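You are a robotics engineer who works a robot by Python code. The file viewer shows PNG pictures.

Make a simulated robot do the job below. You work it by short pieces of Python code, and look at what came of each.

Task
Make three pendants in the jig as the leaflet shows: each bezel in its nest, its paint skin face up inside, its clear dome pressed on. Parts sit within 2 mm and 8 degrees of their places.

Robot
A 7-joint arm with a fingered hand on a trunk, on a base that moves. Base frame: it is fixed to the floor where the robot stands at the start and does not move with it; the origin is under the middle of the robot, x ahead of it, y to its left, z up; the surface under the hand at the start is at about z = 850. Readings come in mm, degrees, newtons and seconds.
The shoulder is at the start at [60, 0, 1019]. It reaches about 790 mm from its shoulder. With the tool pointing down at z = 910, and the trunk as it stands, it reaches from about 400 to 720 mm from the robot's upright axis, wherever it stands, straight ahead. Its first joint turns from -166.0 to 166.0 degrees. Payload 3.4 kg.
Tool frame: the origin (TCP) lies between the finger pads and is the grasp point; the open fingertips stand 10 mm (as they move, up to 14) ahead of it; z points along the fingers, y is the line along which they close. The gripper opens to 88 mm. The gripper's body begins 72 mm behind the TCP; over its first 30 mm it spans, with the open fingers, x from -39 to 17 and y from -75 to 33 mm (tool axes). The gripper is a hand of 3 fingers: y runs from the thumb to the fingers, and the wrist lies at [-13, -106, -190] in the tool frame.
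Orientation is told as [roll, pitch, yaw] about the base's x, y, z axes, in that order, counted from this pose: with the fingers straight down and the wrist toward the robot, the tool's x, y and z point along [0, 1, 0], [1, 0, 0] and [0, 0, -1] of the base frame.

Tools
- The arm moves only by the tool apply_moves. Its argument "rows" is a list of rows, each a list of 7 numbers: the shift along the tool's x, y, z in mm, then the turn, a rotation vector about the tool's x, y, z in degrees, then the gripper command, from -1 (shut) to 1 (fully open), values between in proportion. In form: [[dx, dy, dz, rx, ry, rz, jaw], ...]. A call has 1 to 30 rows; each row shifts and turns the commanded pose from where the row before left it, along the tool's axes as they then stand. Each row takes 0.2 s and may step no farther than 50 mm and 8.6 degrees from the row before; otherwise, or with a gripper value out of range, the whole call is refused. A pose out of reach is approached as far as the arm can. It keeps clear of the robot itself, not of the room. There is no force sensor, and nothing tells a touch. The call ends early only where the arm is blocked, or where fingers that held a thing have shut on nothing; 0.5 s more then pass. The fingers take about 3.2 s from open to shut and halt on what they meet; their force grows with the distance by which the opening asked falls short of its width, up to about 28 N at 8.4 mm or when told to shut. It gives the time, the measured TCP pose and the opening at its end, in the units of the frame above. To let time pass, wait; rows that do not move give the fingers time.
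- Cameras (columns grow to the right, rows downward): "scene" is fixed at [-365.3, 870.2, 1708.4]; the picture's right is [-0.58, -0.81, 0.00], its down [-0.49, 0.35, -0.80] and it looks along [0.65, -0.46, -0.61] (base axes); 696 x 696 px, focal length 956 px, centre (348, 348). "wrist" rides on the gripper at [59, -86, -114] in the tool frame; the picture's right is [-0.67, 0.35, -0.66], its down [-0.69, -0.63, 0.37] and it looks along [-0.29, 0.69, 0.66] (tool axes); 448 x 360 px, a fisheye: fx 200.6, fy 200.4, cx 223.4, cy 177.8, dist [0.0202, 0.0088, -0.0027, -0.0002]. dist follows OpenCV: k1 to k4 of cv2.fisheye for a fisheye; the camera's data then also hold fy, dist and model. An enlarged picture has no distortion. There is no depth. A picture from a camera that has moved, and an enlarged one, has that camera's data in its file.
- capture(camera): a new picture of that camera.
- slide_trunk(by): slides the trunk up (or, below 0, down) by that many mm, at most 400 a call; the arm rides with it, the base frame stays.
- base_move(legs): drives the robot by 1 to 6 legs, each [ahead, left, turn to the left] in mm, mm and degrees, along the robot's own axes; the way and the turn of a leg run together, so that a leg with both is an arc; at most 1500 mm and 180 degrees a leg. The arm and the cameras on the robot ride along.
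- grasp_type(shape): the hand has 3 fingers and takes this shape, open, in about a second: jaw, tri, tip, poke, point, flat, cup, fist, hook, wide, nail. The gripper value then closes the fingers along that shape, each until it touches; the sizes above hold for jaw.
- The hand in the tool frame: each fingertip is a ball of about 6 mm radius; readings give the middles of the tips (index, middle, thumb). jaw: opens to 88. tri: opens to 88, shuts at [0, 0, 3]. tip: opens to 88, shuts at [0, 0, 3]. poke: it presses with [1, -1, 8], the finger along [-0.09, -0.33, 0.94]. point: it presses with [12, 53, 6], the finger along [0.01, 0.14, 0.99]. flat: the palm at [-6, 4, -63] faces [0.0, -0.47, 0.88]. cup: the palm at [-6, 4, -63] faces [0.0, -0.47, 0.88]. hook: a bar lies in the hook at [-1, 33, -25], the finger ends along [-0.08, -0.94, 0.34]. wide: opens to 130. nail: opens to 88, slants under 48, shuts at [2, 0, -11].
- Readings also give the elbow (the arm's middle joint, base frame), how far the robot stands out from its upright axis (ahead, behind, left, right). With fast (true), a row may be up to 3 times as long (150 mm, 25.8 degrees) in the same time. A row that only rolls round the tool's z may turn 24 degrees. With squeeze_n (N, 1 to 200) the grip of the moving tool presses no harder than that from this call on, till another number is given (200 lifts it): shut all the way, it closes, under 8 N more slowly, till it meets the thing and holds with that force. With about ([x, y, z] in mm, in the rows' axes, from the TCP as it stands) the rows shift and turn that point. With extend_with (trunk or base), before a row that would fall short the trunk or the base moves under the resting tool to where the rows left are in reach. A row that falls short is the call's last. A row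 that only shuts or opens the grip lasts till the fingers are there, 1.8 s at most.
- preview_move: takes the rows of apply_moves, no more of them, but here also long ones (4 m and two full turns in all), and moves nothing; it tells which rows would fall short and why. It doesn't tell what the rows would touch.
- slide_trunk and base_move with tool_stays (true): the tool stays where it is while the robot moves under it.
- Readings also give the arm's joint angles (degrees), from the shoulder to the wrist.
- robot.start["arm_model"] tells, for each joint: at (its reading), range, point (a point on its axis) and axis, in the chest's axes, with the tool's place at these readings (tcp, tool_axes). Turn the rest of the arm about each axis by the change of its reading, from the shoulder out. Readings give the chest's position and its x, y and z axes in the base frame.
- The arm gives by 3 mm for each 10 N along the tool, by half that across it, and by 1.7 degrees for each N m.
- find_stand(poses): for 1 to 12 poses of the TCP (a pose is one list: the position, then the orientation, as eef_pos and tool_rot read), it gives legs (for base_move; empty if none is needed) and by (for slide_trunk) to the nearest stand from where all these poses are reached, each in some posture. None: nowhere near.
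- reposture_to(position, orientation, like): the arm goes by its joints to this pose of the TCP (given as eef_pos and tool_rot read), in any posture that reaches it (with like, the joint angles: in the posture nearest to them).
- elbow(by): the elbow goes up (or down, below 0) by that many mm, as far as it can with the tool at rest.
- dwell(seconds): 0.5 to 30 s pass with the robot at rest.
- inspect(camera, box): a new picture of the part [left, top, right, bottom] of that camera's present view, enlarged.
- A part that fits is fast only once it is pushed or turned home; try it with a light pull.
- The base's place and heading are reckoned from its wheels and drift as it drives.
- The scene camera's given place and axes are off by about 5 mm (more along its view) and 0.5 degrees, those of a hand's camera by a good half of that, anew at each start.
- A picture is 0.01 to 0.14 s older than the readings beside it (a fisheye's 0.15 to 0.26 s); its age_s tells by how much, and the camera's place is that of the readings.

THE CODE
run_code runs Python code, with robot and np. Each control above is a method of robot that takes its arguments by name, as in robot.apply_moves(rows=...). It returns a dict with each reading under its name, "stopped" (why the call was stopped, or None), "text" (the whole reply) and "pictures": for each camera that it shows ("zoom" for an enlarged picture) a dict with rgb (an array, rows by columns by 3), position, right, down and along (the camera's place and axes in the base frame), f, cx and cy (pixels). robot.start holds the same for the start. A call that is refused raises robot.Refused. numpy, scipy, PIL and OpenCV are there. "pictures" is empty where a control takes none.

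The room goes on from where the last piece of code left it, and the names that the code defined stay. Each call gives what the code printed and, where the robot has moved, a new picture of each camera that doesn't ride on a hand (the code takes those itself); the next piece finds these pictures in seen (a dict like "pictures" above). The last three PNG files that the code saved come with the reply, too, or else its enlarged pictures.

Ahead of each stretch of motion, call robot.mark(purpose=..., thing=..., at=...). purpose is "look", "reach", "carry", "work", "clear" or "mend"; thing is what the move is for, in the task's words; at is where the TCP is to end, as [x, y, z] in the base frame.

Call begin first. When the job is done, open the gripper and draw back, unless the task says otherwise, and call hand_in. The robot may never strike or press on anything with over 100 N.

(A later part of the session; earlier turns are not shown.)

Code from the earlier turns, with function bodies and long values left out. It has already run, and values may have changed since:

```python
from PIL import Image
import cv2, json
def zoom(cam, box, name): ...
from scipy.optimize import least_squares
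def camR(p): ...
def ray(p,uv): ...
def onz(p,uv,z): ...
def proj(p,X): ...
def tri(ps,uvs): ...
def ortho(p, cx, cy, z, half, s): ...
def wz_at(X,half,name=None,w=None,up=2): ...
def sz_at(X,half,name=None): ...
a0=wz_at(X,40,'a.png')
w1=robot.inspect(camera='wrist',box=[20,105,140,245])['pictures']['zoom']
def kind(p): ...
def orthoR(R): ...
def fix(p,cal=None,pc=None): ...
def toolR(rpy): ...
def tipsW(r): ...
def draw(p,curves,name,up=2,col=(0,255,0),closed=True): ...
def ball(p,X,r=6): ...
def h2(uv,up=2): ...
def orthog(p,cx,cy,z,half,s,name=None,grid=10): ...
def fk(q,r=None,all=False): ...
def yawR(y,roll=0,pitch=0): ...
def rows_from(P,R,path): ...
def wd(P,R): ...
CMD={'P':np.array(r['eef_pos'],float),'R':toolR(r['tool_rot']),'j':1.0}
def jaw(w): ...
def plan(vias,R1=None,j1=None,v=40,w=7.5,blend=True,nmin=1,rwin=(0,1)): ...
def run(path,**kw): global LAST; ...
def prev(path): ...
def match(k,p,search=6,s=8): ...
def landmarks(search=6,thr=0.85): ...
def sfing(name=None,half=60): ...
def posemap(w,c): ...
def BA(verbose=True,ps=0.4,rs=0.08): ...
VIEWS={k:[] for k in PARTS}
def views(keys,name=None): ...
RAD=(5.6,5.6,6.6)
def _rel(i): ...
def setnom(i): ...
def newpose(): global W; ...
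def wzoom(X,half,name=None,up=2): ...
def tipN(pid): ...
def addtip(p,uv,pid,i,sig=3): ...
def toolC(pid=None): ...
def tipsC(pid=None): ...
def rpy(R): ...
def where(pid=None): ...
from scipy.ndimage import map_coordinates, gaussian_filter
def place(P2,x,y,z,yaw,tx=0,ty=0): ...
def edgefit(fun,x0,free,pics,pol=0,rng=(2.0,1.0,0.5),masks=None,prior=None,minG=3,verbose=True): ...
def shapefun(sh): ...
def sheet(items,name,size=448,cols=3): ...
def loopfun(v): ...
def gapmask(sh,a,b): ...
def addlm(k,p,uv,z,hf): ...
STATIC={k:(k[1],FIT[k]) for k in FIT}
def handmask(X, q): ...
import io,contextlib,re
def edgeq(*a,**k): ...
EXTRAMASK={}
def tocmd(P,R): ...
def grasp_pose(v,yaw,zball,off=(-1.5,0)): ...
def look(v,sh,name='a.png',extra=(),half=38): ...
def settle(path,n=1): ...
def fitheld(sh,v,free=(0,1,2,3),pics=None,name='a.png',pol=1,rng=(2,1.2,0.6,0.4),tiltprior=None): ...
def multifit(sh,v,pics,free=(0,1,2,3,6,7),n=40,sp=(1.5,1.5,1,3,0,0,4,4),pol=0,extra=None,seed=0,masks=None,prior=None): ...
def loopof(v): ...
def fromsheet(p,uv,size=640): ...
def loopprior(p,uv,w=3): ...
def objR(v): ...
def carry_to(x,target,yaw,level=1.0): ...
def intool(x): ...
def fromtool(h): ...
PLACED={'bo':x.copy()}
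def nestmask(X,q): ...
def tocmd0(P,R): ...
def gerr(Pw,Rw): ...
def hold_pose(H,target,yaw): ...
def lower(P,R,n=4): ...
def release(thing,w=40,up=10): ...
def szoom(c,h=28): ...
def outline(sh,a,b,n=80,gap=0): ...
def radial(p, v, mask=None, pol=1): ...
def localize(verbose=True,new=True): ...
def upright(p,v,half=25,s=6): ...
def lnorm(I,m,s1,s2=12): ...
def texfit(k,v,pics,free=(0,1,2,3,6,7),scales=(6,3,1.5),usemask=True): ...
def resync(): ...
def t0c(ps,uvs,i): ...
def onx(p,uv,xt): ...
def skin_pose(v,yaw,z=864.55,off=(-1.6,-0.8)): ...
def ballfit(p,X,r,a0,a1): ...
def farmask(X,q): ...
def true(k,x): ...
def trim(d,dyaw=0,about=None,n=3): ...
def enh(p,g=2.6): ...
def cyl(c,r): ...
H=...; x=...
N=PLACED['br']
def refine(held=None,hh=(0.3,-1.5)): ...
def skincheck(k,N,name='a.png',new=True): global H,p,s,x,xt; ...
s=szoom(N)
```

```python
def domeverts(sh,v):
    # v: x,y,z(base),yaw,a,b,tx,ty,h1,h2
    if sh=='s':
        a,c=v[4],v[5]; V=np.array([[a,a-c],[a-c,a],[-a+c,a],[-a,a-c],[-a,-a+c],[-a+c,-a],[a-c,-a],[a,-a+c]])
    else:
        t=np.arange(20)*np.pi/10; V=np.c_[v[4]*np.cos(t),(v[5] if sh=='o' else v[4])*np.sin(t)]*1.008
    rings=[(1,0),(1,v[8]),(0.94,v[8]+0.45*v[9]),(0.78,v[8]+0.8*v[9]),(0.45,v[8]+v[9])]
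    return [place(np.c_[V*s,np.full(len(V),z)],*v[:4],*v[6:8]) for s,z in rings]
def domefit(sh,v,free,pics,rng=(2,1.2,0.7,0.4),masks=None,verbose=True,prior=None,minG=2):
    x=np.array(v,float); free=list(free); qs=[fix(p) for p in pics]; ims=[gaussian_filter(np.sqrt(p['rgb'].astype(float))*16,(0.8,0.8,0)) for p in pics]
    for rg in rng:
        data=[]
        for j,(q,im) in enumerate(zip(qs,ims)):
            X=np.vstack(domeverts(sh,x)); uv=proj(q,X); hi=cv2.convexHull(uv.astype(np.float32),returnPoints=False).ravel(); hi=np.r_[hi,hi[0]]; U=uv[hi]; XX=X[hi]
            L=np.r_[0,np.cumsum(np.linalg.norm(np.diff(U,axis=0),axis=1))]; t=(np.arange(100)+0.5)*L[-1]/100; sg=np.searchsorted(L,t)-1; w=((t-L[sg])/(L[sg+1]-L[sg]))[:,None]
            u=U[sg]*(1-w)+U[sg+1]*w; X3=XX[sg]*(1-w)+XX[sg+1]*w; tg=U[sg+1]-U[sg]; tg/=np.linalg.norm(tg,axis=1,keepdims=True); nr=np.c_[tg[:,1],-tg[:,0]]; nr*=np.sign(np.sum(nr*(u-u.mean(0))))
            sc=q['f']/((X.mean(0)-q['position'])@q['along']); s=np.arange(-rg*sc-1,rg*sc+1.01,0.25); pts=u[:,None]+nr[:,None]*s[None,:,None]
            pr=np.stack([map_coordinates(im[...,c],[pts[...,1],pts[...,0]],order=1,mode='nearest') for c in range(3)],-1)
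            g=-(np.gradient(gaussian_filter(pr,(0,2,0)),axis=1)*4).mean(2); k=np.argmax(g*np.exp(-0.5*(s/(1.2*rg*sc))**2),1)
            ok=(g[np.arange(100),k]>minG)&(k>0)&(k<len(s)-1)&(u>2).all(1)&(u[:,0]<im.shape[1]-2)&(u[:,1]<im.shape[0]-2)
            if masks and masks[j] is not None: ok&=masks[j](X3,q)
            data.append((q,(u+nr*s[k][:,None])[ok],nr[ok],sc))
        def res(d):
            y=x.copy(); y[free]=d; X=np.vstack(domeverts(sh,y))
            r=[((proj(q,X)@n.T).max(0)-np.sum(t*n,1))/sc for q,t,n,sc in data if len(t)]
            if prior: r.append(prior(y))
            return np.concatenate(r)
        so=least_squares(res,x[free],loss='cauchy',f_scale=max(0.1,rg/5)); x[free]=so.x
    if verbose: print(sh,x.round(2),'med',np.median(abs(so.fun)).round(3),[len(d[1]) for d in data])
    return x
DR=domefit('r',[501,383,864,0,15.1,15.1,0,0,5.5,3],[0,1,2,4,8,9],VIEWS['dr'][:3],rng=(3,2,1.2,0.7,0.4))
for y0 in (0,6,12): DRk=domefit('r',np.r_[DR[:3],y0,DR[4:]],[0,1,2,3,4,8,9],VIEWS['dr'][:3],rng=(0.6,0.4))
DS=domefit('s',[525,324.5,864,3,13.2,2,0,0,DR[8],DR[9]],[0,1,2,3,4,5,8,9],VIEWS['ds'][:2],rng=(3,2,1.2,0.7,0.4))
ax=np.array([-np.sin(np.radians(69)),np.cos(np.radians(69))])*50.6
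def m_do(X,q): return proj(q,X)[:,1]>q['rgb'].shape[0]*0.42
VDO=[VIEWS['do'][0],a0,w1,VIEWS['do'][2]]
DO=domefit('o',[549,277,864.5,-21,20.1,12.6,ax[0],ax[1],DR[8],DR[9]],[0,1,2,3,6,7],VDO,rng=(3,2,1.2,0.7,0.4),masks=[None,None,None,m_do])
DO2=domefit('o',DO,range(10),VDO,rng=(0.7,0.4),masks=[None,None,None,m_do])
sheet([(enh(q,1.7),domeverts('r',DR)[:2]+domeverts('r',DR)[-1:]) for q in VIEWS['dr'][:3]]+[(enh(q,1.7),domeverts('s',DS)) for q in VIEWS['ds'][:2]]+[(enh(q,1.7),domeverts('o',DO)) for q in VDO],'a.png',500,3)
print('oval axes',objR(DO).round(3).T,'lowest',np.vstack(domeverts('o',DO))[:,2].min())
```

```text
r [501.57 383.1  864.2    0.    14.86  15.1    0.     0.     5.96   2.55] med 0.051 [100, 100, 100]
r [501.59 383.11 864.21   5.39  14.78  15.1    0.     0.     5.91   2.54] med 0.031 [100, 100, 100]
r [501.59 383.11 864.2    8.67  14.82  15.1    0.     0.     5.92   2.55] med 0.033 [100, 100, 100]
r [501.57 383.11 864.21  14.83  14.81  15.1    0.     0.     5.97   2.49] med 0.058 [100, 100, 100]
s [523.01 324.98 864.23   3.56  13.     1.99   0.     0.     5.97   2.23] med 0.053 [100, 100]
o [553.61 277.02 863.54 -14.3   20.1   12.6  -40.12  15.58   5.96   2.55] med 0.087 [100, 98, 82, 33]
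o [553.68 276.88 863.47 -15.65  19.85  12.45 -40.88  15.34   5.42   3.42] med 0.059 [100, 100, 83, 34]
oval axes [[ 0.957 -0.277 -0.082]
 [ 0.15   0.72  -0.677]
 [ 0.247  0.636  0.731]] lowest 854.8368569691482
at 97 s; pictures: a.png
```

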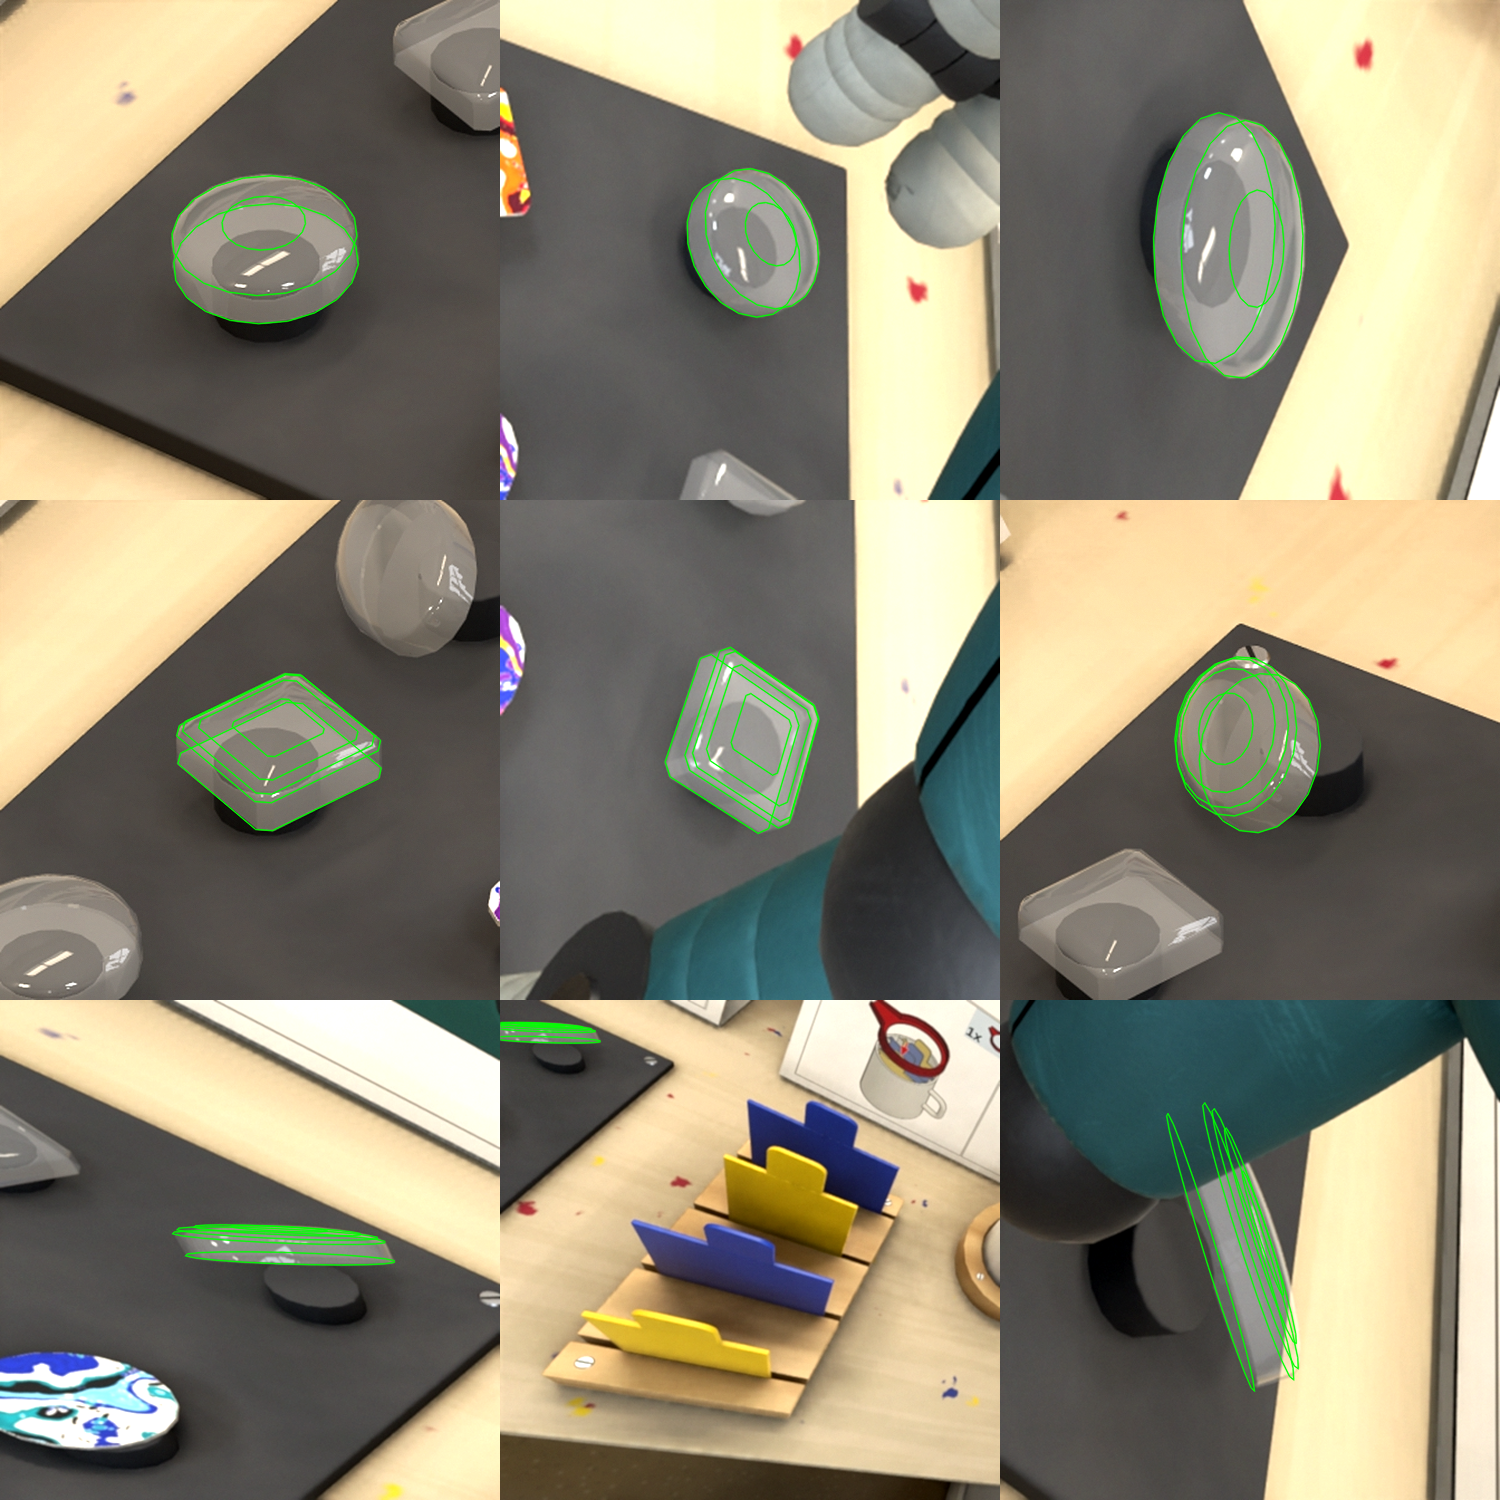

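```python
DR[3]=7.0; DR[4:6]=14.82
def dome_pose(v,yaw,h=4.6,off=(-1.6,-0.4)): return skin_pose(v,yaw,z=v[2]+h,off=off)
def dlook(v,sh,name='a.png',extra=(),half=34,gain=1.3):
    c=np.array(v[:3])+objR(v)[:,2]*4; p=wzoom(c,half); s=szoom(c,26)
    if name: sheet([(enh(q,gain),domeverts(sh,v)[:2]+[ball(q,t,r) for t,r in zip(tipsC(),RAD)]+list(extra)) for q in (p,s)],name,700,2)
    return p,s
G=dome_pose(DS,93.6)
OFF=np.array([1.3,1.5,-1.2])
P,R=tocmd0(*G)
robot.mark(purpose='reach',thing='square clear dome',at=P.round(1).tolist())
run(settle(plan([P+[0,0,36],P],R,jaw(38),v=40,rwin=(0,0.85)),3))
s=szoom(PLACED['br']); PLACED['br']=edgefit(shapefun('r'),PLACED['br'],[0,1],[s],pol=1,rng=(1,0.6,0.4)); STATIC['br']=('r',PLACED['br']); print(radial(s,PLACED['br'])[20])
v=PLACED['br'].copy(); v[2]=863.7; v[6:]=0; print(true('sr',texfit('sr',v,[s],free=(0,1,3,6,7),usemask=False)).round(2))
localize(); p,s=dlook(DS,'s'); gerr(*G); domefit('s',DS,[0,1,3],[p,s],masks=[handmask]*2)
views(['do','dr'],'c.png')
```

```text
t 100.3 pos [520.0, 324.0, 870.8] cmd [520.2 323.7 873.1] rot [1.6, -1.1, 93.3] w 39.1 tips [[4.4, 25.3, 2.7], [-9.5, 24.3, 2.6], [0.0, -25.4, 1.7]]
[302.54 536.32 866.6   25.5   16.95  17.     0.09   0.08] med 0.035 n [77]
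(0.082, 7.3)
sr [302.57 536.06 863.7   26.53  16.95  17.     0.24   0.47] res [0.05] [10185]
[302.77 536.15 863.7   26.53  15.09  14.8    0.24   0.47]
{'Lred3': 0.5, 'Lblue2': 0.5, 'Ly2': 1.3, 'Smat2': 0.7, 'Sjig2': 0.3, 'Smat1': 0.5, 'bo': 0.5, 'br': 0.3}
pose 51 vis [519.77 325.39 869.44] [ 1.72 -1.18 93.53] vis-cmd [-0.41  1.66 -3.64] [0.08 0.08 0.2 ] vis-read [ 0.05  1.15 -0.8 ]
err in tool [-1.62 -0.21 -2.5 ] [ 0.18 -0.12 -0.05]
s [522.93 324.98 864.23   4.83  13.     1.99   0.     0.     5.97   2.23] med 0.046 [72, 95]
at 100 s; pictures: scene, a.png, c.png
```

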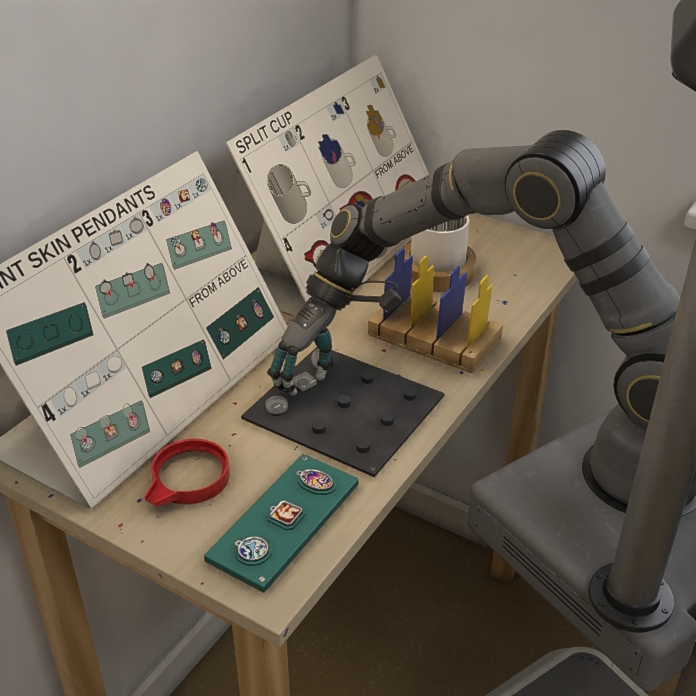

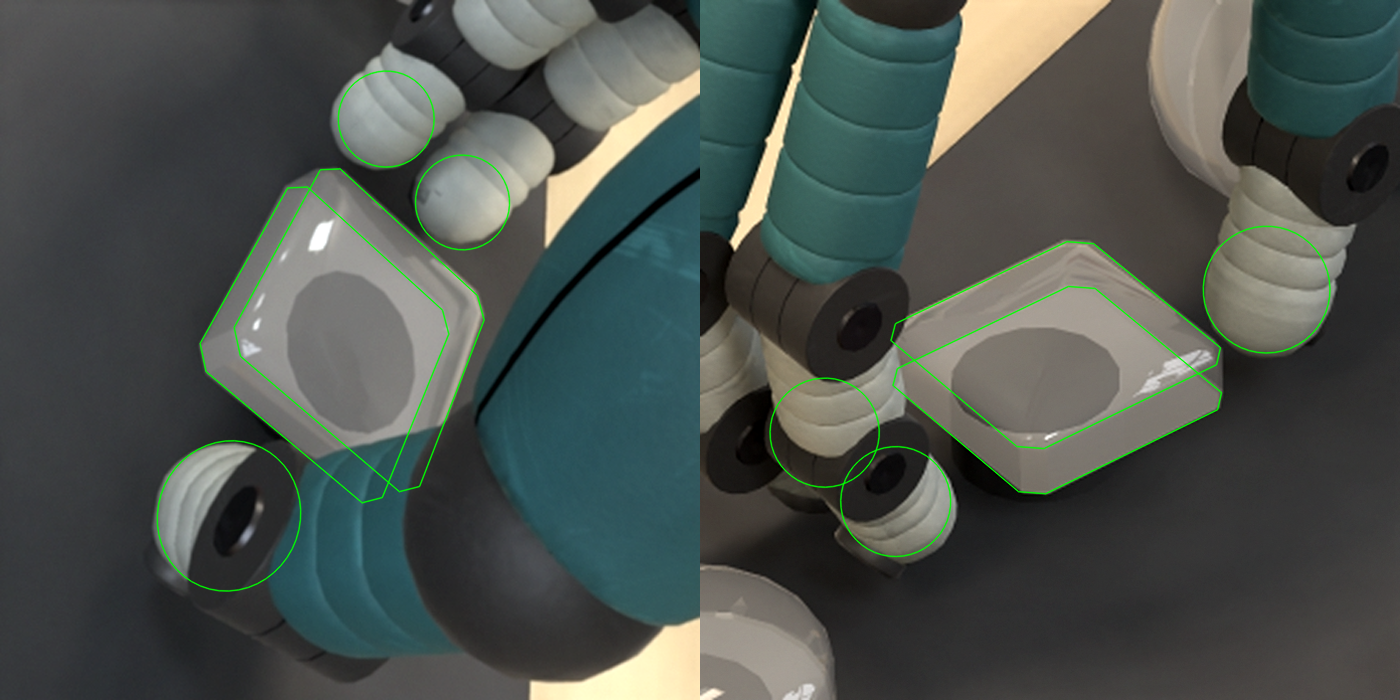

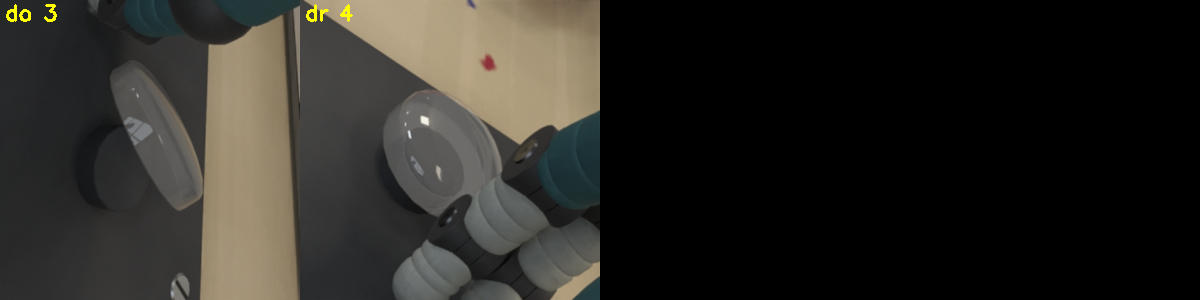

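```python
DS[3]=4.6; G=dome_pose(DS,94.6)
P,R=tocmd(*G); P=CMD['P']+(P-CMD['P'])*0.9
run([(P,R,CMD['j']),(P,R,jaw(34)),(P,R,jaw(14))],squeeze_n=5)
def domecheck(sh,v,N=None,name='a.png',new=True,free=(0,1,2,3,6,7),rng=(2,1.2,0.7,0.4)):
    global H,x,p,s
    if new: localize(False)
    if v is None: v=np.r_[fromtool(H),x[8:10]]
    refine((sh,v[:8]),hh=(8,-0.3))
    p,s=dlook(v,sh,None); x=domefit(sh,v,free,[p,s],masks=[handmask]*2,rng=rng,prior=lambda y:(y[6:8]-v[6:8])*0.03); H=intool(x[:8]); print('in tool',H[0].round(2))
    if N is not None: print('err',(x[:2]-N[:2]).round(2),round(x[3]-N[3],2))
    dlook(x,sh,name,extra=[shapefun(sh)(N)] if N is not None else [])
domecheck('s',DS)
```

```text
t 102.3 pos [520.3, 325.8, 873.3] cmd [521.7 323.6 875.3] rot [1.7, -1.1, 94.6] w 23.7 tips [[5.3, 17.1, 3.2], [-9.0, 16.7, 2.9], [-0.2, -17.7, 2.9]]
refine {'no': 39, 'ns': 42, 'nr': 34, 'Smat2': 78, 'Sjig1': 79, 'Sjig2': 73, 'Smat1': 79, 'bo': 80, 'bs': 80, 'br': 80} 0.42
pose 52 vis [521.53 324.97 871.84] [ 1.86 -1.05 94.66] vis-cmd [-0.18  1.4  -3.44] [0.11 0.34 0.28] vis-read [ 1.27 -0.11 -1.71]
s [522.72 325.74 864.48   4.67  13.     1.99  -1.52   0.6    5.97   2.23] med 0.128 [48, 65]
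in tool [-1.49  0.54  7.33]
at 102 s; pictures: scene, a.png
```

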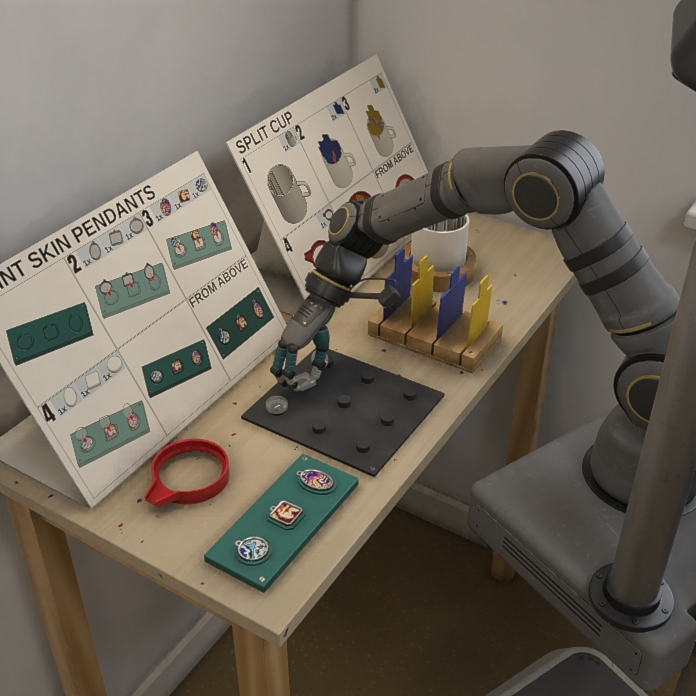

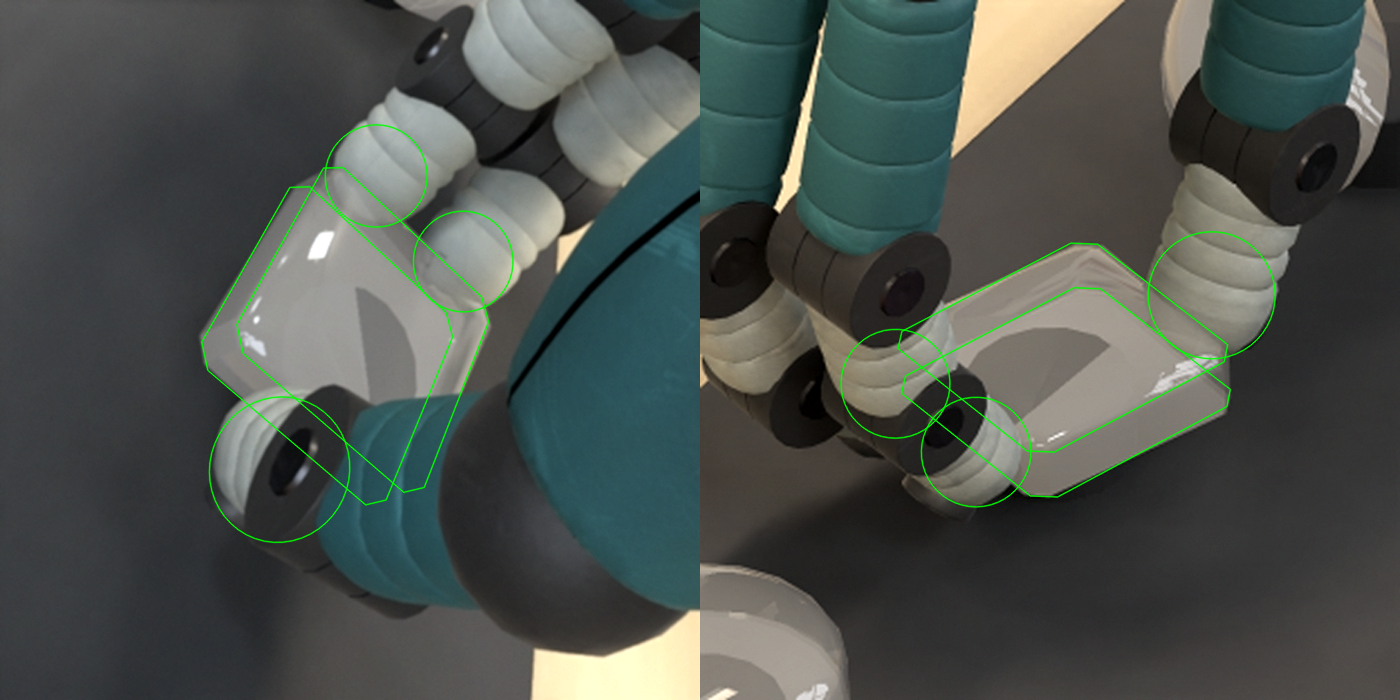

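```python
def domemulti(sh,v,pics,n=14,sp=(.6,.6,.4,2,0,0,1.5,1.5,0,0),free=(0,1,2,3,6,7),masks=None):
    rs=np.random.RandomState(1); out=[]
    for i in range(n):
        b=io.StringIO()
        with contextlib.redirect_stdout(b): y=domefit(sh,v+(rs.randn(10)*sp if i else 0),free,pics,rng=(1.2,0.7,0.4),masks=masks or [handmask]*len(pics),prior=lambda y:(y[6:8]-v[6:8])*0.02)
        m=re.search(r'med ([\d.]+) \[(.*)\]',b.getvalue()); k=sum(map(int,m.group(2).split(','))); out.append((float(m.group(1))/k**2,float(m.group(1)),k,y))
    out.sort(key=lambda t:t[0])
    for o in out[:3]: print(o[1],o[2],o[3].round(2))
    return out[0][3]
x=domemulti('s',x,[p,s]); H=intool(x[:8])
N=PLACED['bs']; OFF=np.array([-0.8,1.7,-0.6])
P,R=tocmd0(*hold_pose(H,[N[0],N[1],873.5],N[3]))
robot.mark(purpose='carry',thing='square clear dome',at=(P-[0,0,7]).round(1).tolist())
run(settle(plan([CMD['P']+[0,0,28],P+[0,0,14],P],R,None,v=34,rwin=(0.15,0.9)),3))
domecheck('s',None,N,rng=(1,0.6,0.4))
```

```text
0.015 109 [522.71 325.79 864.37   2.02  13.     1.99  -0.44   0.6    5.97   2.23]
0.052 114 [522.72 325.77 864.37   2.88  13.     1.99  -0.72   0.72   5.97   2.23]
0.065 114 [522.73 325.78 864.39   3.17  13.     1.99  -0.85   0.46   5.97   2.23]
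t 105.6 pos [327.7, 476.1, 881.0] cmd [328.  473.3 881.5] rot [1.1, -1.7, 116.5] w 23.0 tips [[5.3, 17.1, 3.2], [-9.0, 16.7, 2.9], [-0.2, -17.7, 2.9]]
refine {'no': 54, 'ns': 34, 'nr': 20, 'Smat2': 79, 'Sjig1': 63, 'Sjig2': 76, 'bo': 78, 'bs': 29, 'br': 30} 0.31
pose 53 vis [326.66 476.05 880.23] [  1.11  -1.63 116.72] vis-cmd [-1.37  2.79 -1.31] [ 0.12 -0.07 -0.18] vis-read [-0.87  0.1  -1.03]
s [327.75 476.9  872.59  24.09  13.     1.99   0.81   0.29   5.97   2.23] med 0.053 [47, 39]
in tool [-1.51  0.05  7.62]
err [-0.3   0.65] -0.4
at 106 s; pictures: scene, a.png
```

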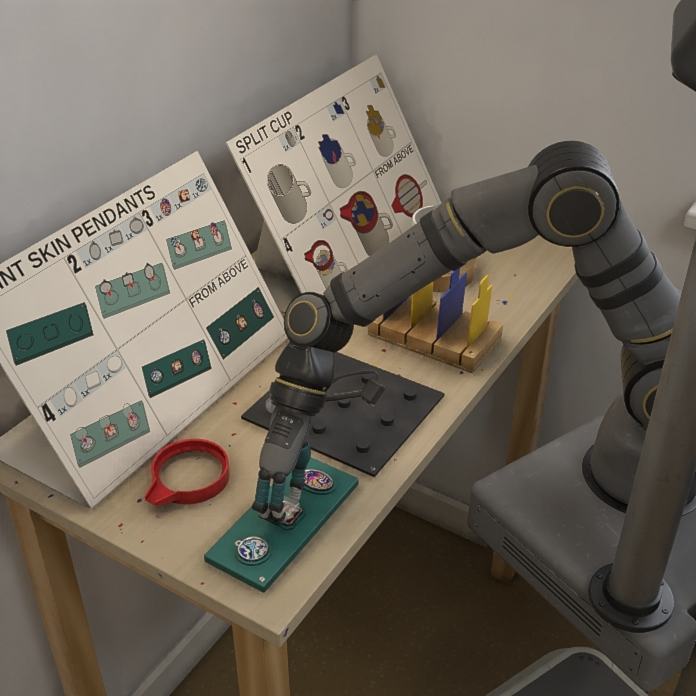

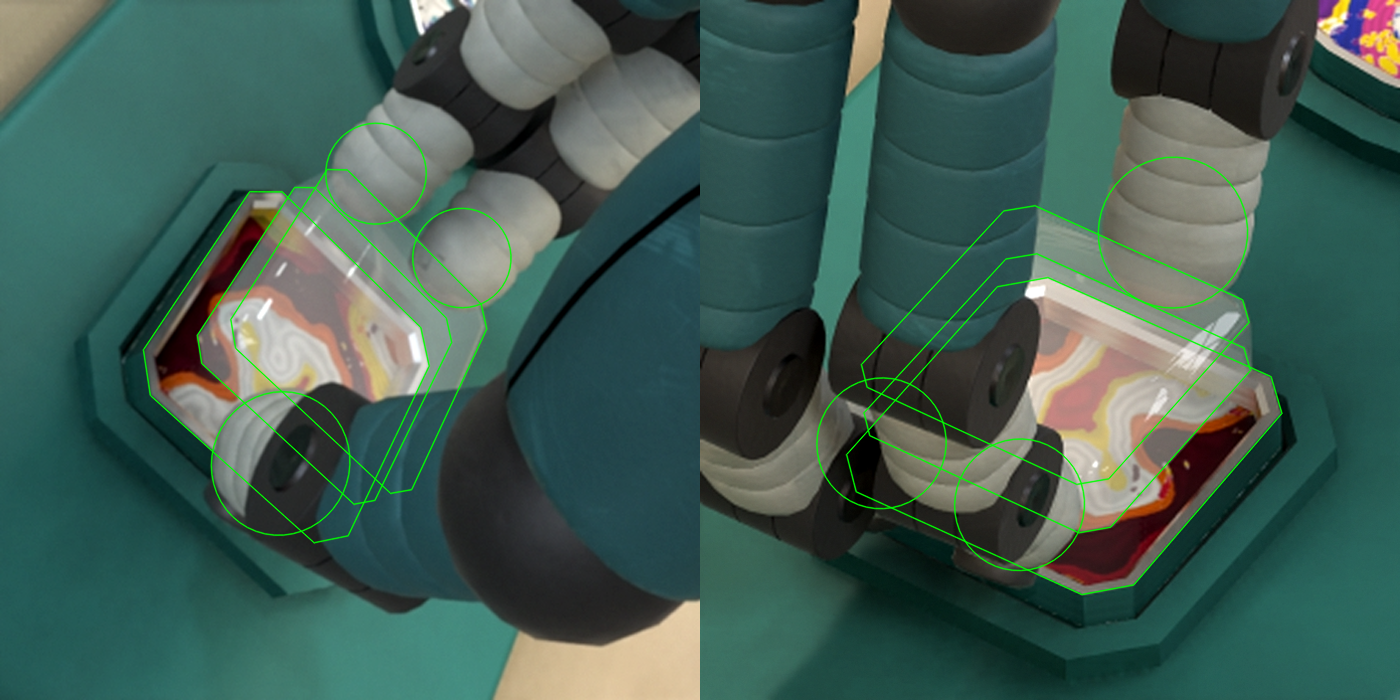

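```python
P=CMD['P']+[0.3,-0.2,-5.4]
run(settle(lower(P,CMD['R'],3),1))
domecheck('s',None,N,rng=(1,0.6,0.4))
```

```text
t 106.9 pos [328.0, 474.3, 876.0] cmd [328.3 473.1 876.1] rot [1.1, -1.7, 116.5] w 23.0 tips [[5.3, 17.1, 3.2], [-9.0, 16.7, 2.9], [-0.2, -17.7, 2.9]]
refine {'no': 54, 'ns': 27, 'nr': 20, 'Smat2': 76, 'Sjig1': 63, 'Sjig2': 76, 'bo': 78, 'bs': 28, 'br': 31} 0.3
pose 54 vis [327.36 475.16 875.52] [  1.07  -1.64 116.73] vis-cmd [-0.97  2.1  -0.63] [ 0.14 -0.11 -0.18] vis-read [-0.54 -0.05 -0.8 ]
s [328.42 475.99 867.96  24.18  13.     1.99   0.77   0.75   5.97   2.23] med 0.025 [49, 40]
in tool [-1.47  0.05  7.55]
err [ 0.37 -0.26] -0.32
at 107 s; pictures: scene, a.png
```

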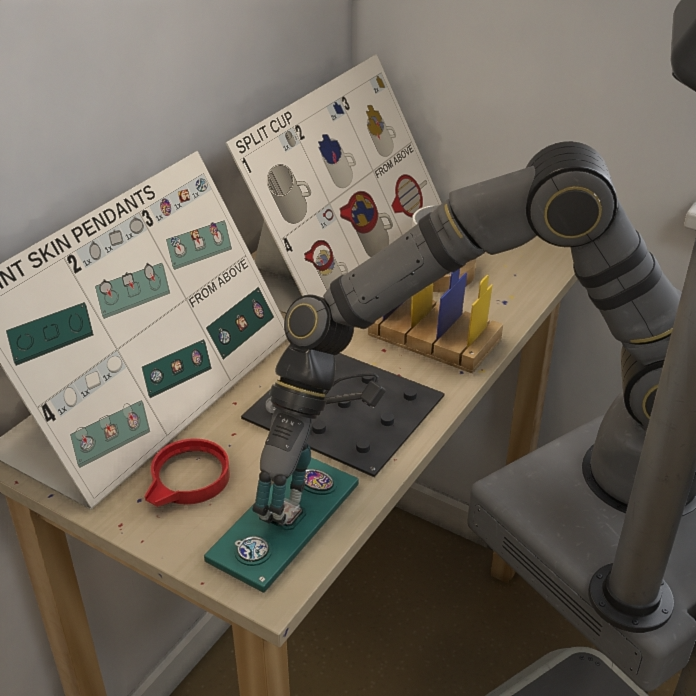

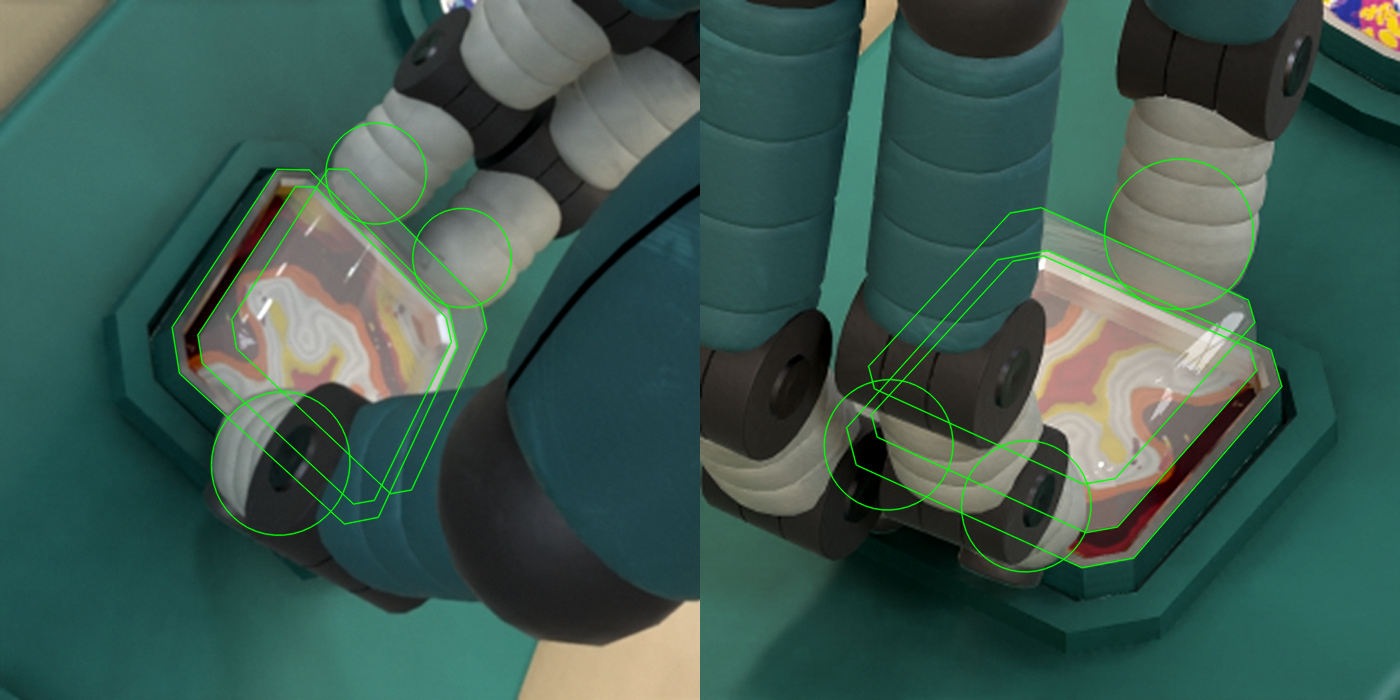

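```python
trim(np.array([-0.2,0.15,-1.9]),n=2)
release('square clear dome',39,up=24)
s=szoom(N); v=np.r_[N[:2],863.7,N[3],DS[4:6],0,0,DS[8:]]
y=domefit('s',v,[2,6,7],[s],rng=(1.5,1,0.5)); draw(s,domeverts('s',v)[:2],'b.png',up=1.3)
newpose(); p=wzoom(N[:3],36,'a.png')
```

```text
t 107.4 pos [327.7, 474.7, 875.0] cmd [328.1 473.2 874.2] rot [1.1, -1.8, 116.5] w 23.0 tips [[5.3, 17.1, 3.2], [-9.0, 16.7, 2.9], [-0.2, -17.7, 2.9]]
t 109.6 pos [328.6, 475.3, 897.6] cmd [328.1 473.2 898.2] rot [1.1, -1.7, 116.5] w 37.3 tips [[4.6, 25.0, 2.9], [-9.3, 26.4, 3.3], [-0.4, -26.3, 2.9]]
s [328.05 476.25 863.51  24.49  13.     1.99   3.68   1.33   5.97   2.23] med 0.117 [87]
at 110 s; pictures: scene, b.png, a.png
```

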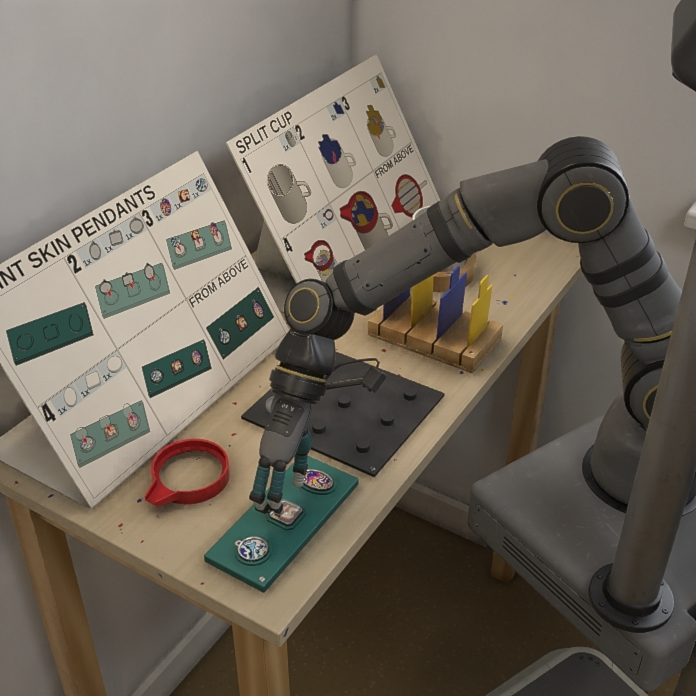

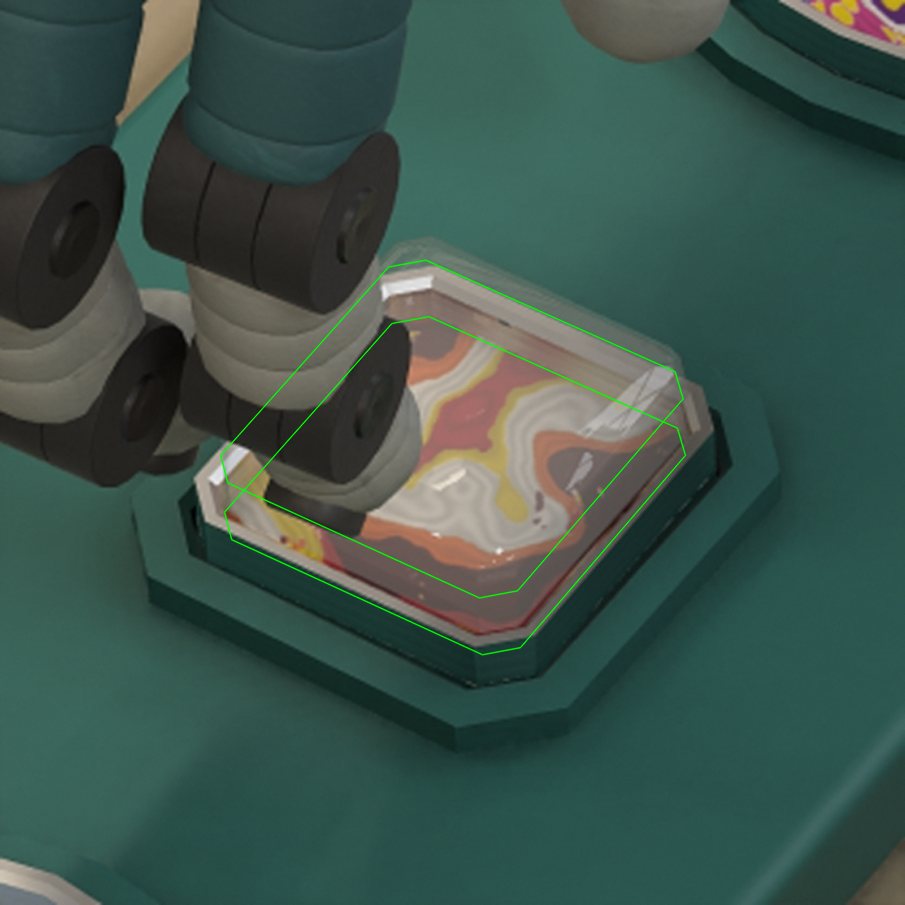

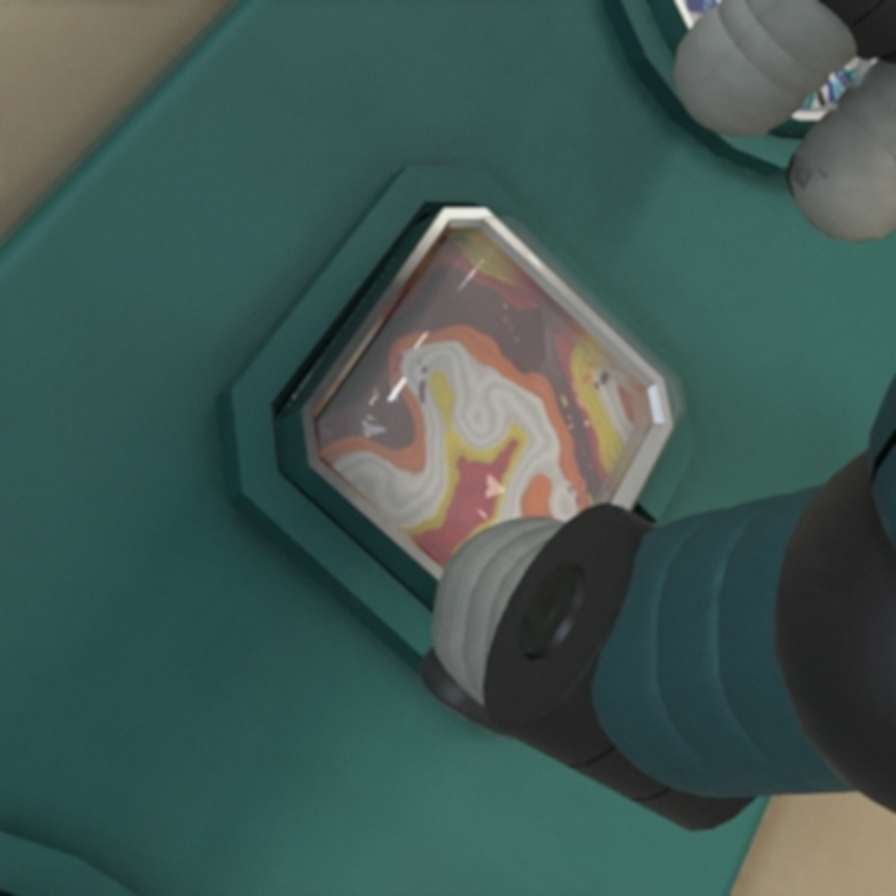

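```python
G=dome_pose(DR,113,off=(-1.8,-0.2))
OFF=np.array([-0.3,1.6,-3.2])
P,R=tocmd0(*G)
robot.mark(purpose='reach',thing='round clear dome',at=P.round(1).tolist())
run(settle(plan([P+[0,0,32],P],R,jaw(41),v=36,rwin=(0,0.85)),3))
def topmask(N,sh):
    def m(X,q):
        B=shapefun(sh)(np.r_[N[:4],N[4]+0.25,N[5]+(0.25 if sh!='s' else 0)]); hull=cv2.convexHull(proj(q,np.vstack([B,B-[0,0,6]])).astype(np.float32))
        return np.array([cv2.pointPolygonTest(hull,tuple(map(float,u)),False)<0 for u in proj(q,X)])
    return m
def nearmask(X,q):
    c=X.mean(0); d=(q['position']-c)[:2]; d/=np.linalg.norm(d); r=(X-c)[:,:2]; return (r/np.linalg.norm(r,axis=1,keepdims=True))@d>-0.45
EXTRAMASK['bs']=nearmask
s=szoom(N,22); BEFORE={'s':s}; v=np.r_[N[:2],865.1,N[3],DS[4:6],0,0,DS[8:]]
y=domefit('s',v,[2],[s],rng=(0.8,0.5),masks=[topmask(N,'s')]); draw(s,domeverts('s',y)[:2],'b.png',up=1.3)
localize(); p,s=dlook(DR,'r'); gerr(*G); domefit('r',DR,[0,1,3],[p,s],masks=[handmask]*2)
views(['do'],'c.png')
```

```text
t 112.3 pos [501.3, 382.7, 874.9] cmd [500.2 381.  875.1] rot [1.4, -1.0, 112.7] w 40.0 tips [[5.6, 26.3, 3.3], [-9.7, 26.9, 3.0], [0.2, -26.9, 2.9]]
s [328.05 476.25 866.14  24.49  13.     1.99   0.     0.     5.97   2.23] med 0.149 [44]
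{'Lblue6': 0.1, 'Ly2': 0.9, 'Smat2': 0.8, 'bo': 0.9, 'bs': 1.2, 'br': 0.3}
pose 56 vis [501.14 382.52 873.68] [  1.42  -1.03 112.88] vis-cmd [ 0.91  1.55 -1.38] [-0.   -0.21  0.14] vis-read [ 0.06  0.16 -0.88]
err in tool [1.05 0.48 1.86] [ 0.03  0.18 -0.1 ]
r [501.5  383.12 864.2   14.03  14.82  14.82   0.     0.     5.96   2.55] med 0.065 [84, 64]
Traceback (most recent call last):
  File "code88", line 18, in <module>
    views(['do'],'c.png')
    ~~~~~^^^^^^^^^^^^^^^^
  File "code18", line 61, in views
    Image.fromarray(np.vstack([np.hstack(ims[i:i+4]) for i in range(0,len(ims),4)])).save(name)
                    ~~~~~~~~~^^^^^^^^^^^^^^^^^^^^^^^^^^^^^^^^^^^^^^^^^^^^^^^^^^^^^^
ValueError: need at least one array to concatenate
at 112 s; pictures: scene, b.png, a.png
```

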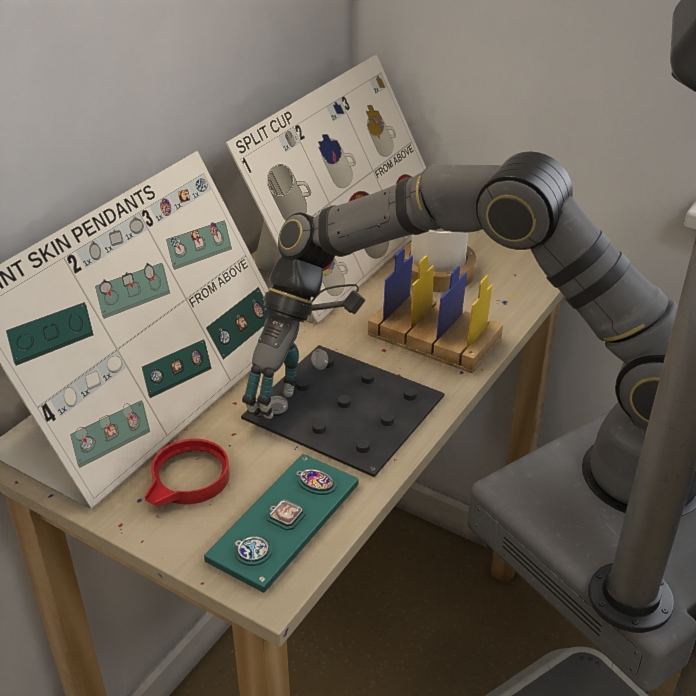

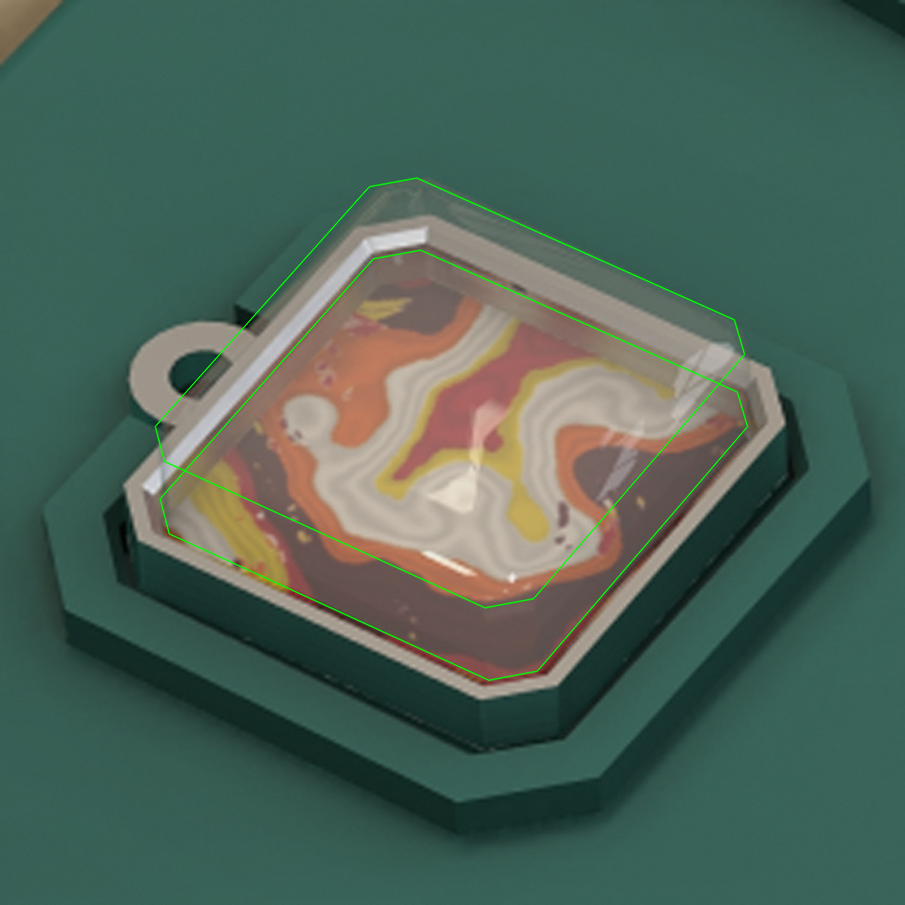

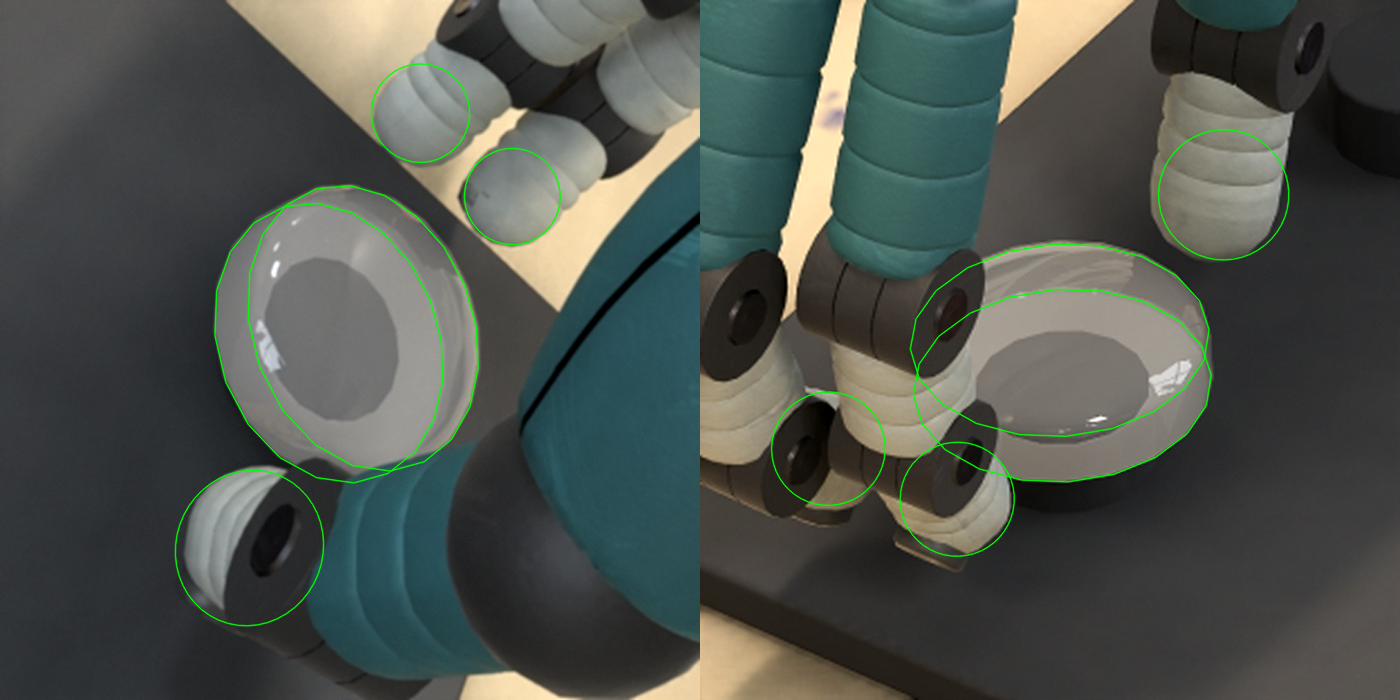

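```python
nm=lambda X,q: (~farmask(X,q))
for q in VIEWS['dr'][:3]: print(radial(q,DR[:8],nm))
print(radial(p,DR[:8],lambda X,q: nm(X,q)&handmask(X,q)))
P,R=tocmd(*G); P=CMD['P']+(P-CMD['P'])*0.7; R=CMD['R']
run([(P,R,CMD['j'])]+[(P,R,jaw(37))]*2)
localize(False); gerr(*G)
if abs(toolC()[0][2]-871.6)<0.8:
    run([(P,R,jaw(18))],squeeze_n=5); domecheck('r',DR,free=(0,1,2,6,7))
```

```text
{16: (0.023, 3.7), 18: (0.008, 6.7), 20: (0.077, 4.7), 22: (0.005, 0.4), 24: (0.014, 10.3)}
{16: (0.012, 2.0), 18: (0.044, 17.1), 20: (0.066, 4.9), 22: (0.016, 1.9), 24: (0.011, 4.2)}
{16: (0.016, 2.6), 18: (0.02, 0.4), 20: (0.062, 5.1), 22: (0.003, 15.6), 24: (0.006, 12.9)}
{16: (0.022, 0.8), 18: (0.042, 18.2), 20: (0.072, 4.4), 22: (0.022, 9.7), 24: (0.022, 6.5)}
t 113.1 pos [500.4, 381.6, 873.0] cmd [499.4 381.  873.8] rot [1.4, -1.0, 112.7] w 37.1 tips [[4.8, 25.2, 2.9], [-10.7, 25.4, 2.6], [0.0, -25.0, 2.5]]
err in tool [0.47 0.08 0.23] [ 0.02  0.25 -0.13]
t 114.3 pos [500.5, 381.6, 873.1] cmd [499.4 381.  873.8] rot [1.4, -1.0, 112.7] w 23.6 tips [[5.5, 16.8, 3.2], [-10.4, 18.0, 3.9], [0.7, -20.0, 3.0]]
refine {'no': 35, 'ns': 32, 'nr': 33, 'Smat2': 80, 'Sjig1': 78, 'Sjig2': 78, 'bo': 80, 'bs': 51, 'br': 80} 0.46
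pose 58 vis [500.46 382.69 871.43] [  1.62  -1.03 112.9 ] vis-cmd [ 1.07  1.69 -2.34] [-0.08 -0.01  0.17] vis-read [-0.01  0.8  -1.76]
r [502.03 383.5  864.18   7.    14.82  14.82   1.37  -0.45   5.96   2.55] med 0.039 [48, 44]
in tool [-1.96  0.01  7.2 ]
at 114 s; pictures: scene, a.png
```

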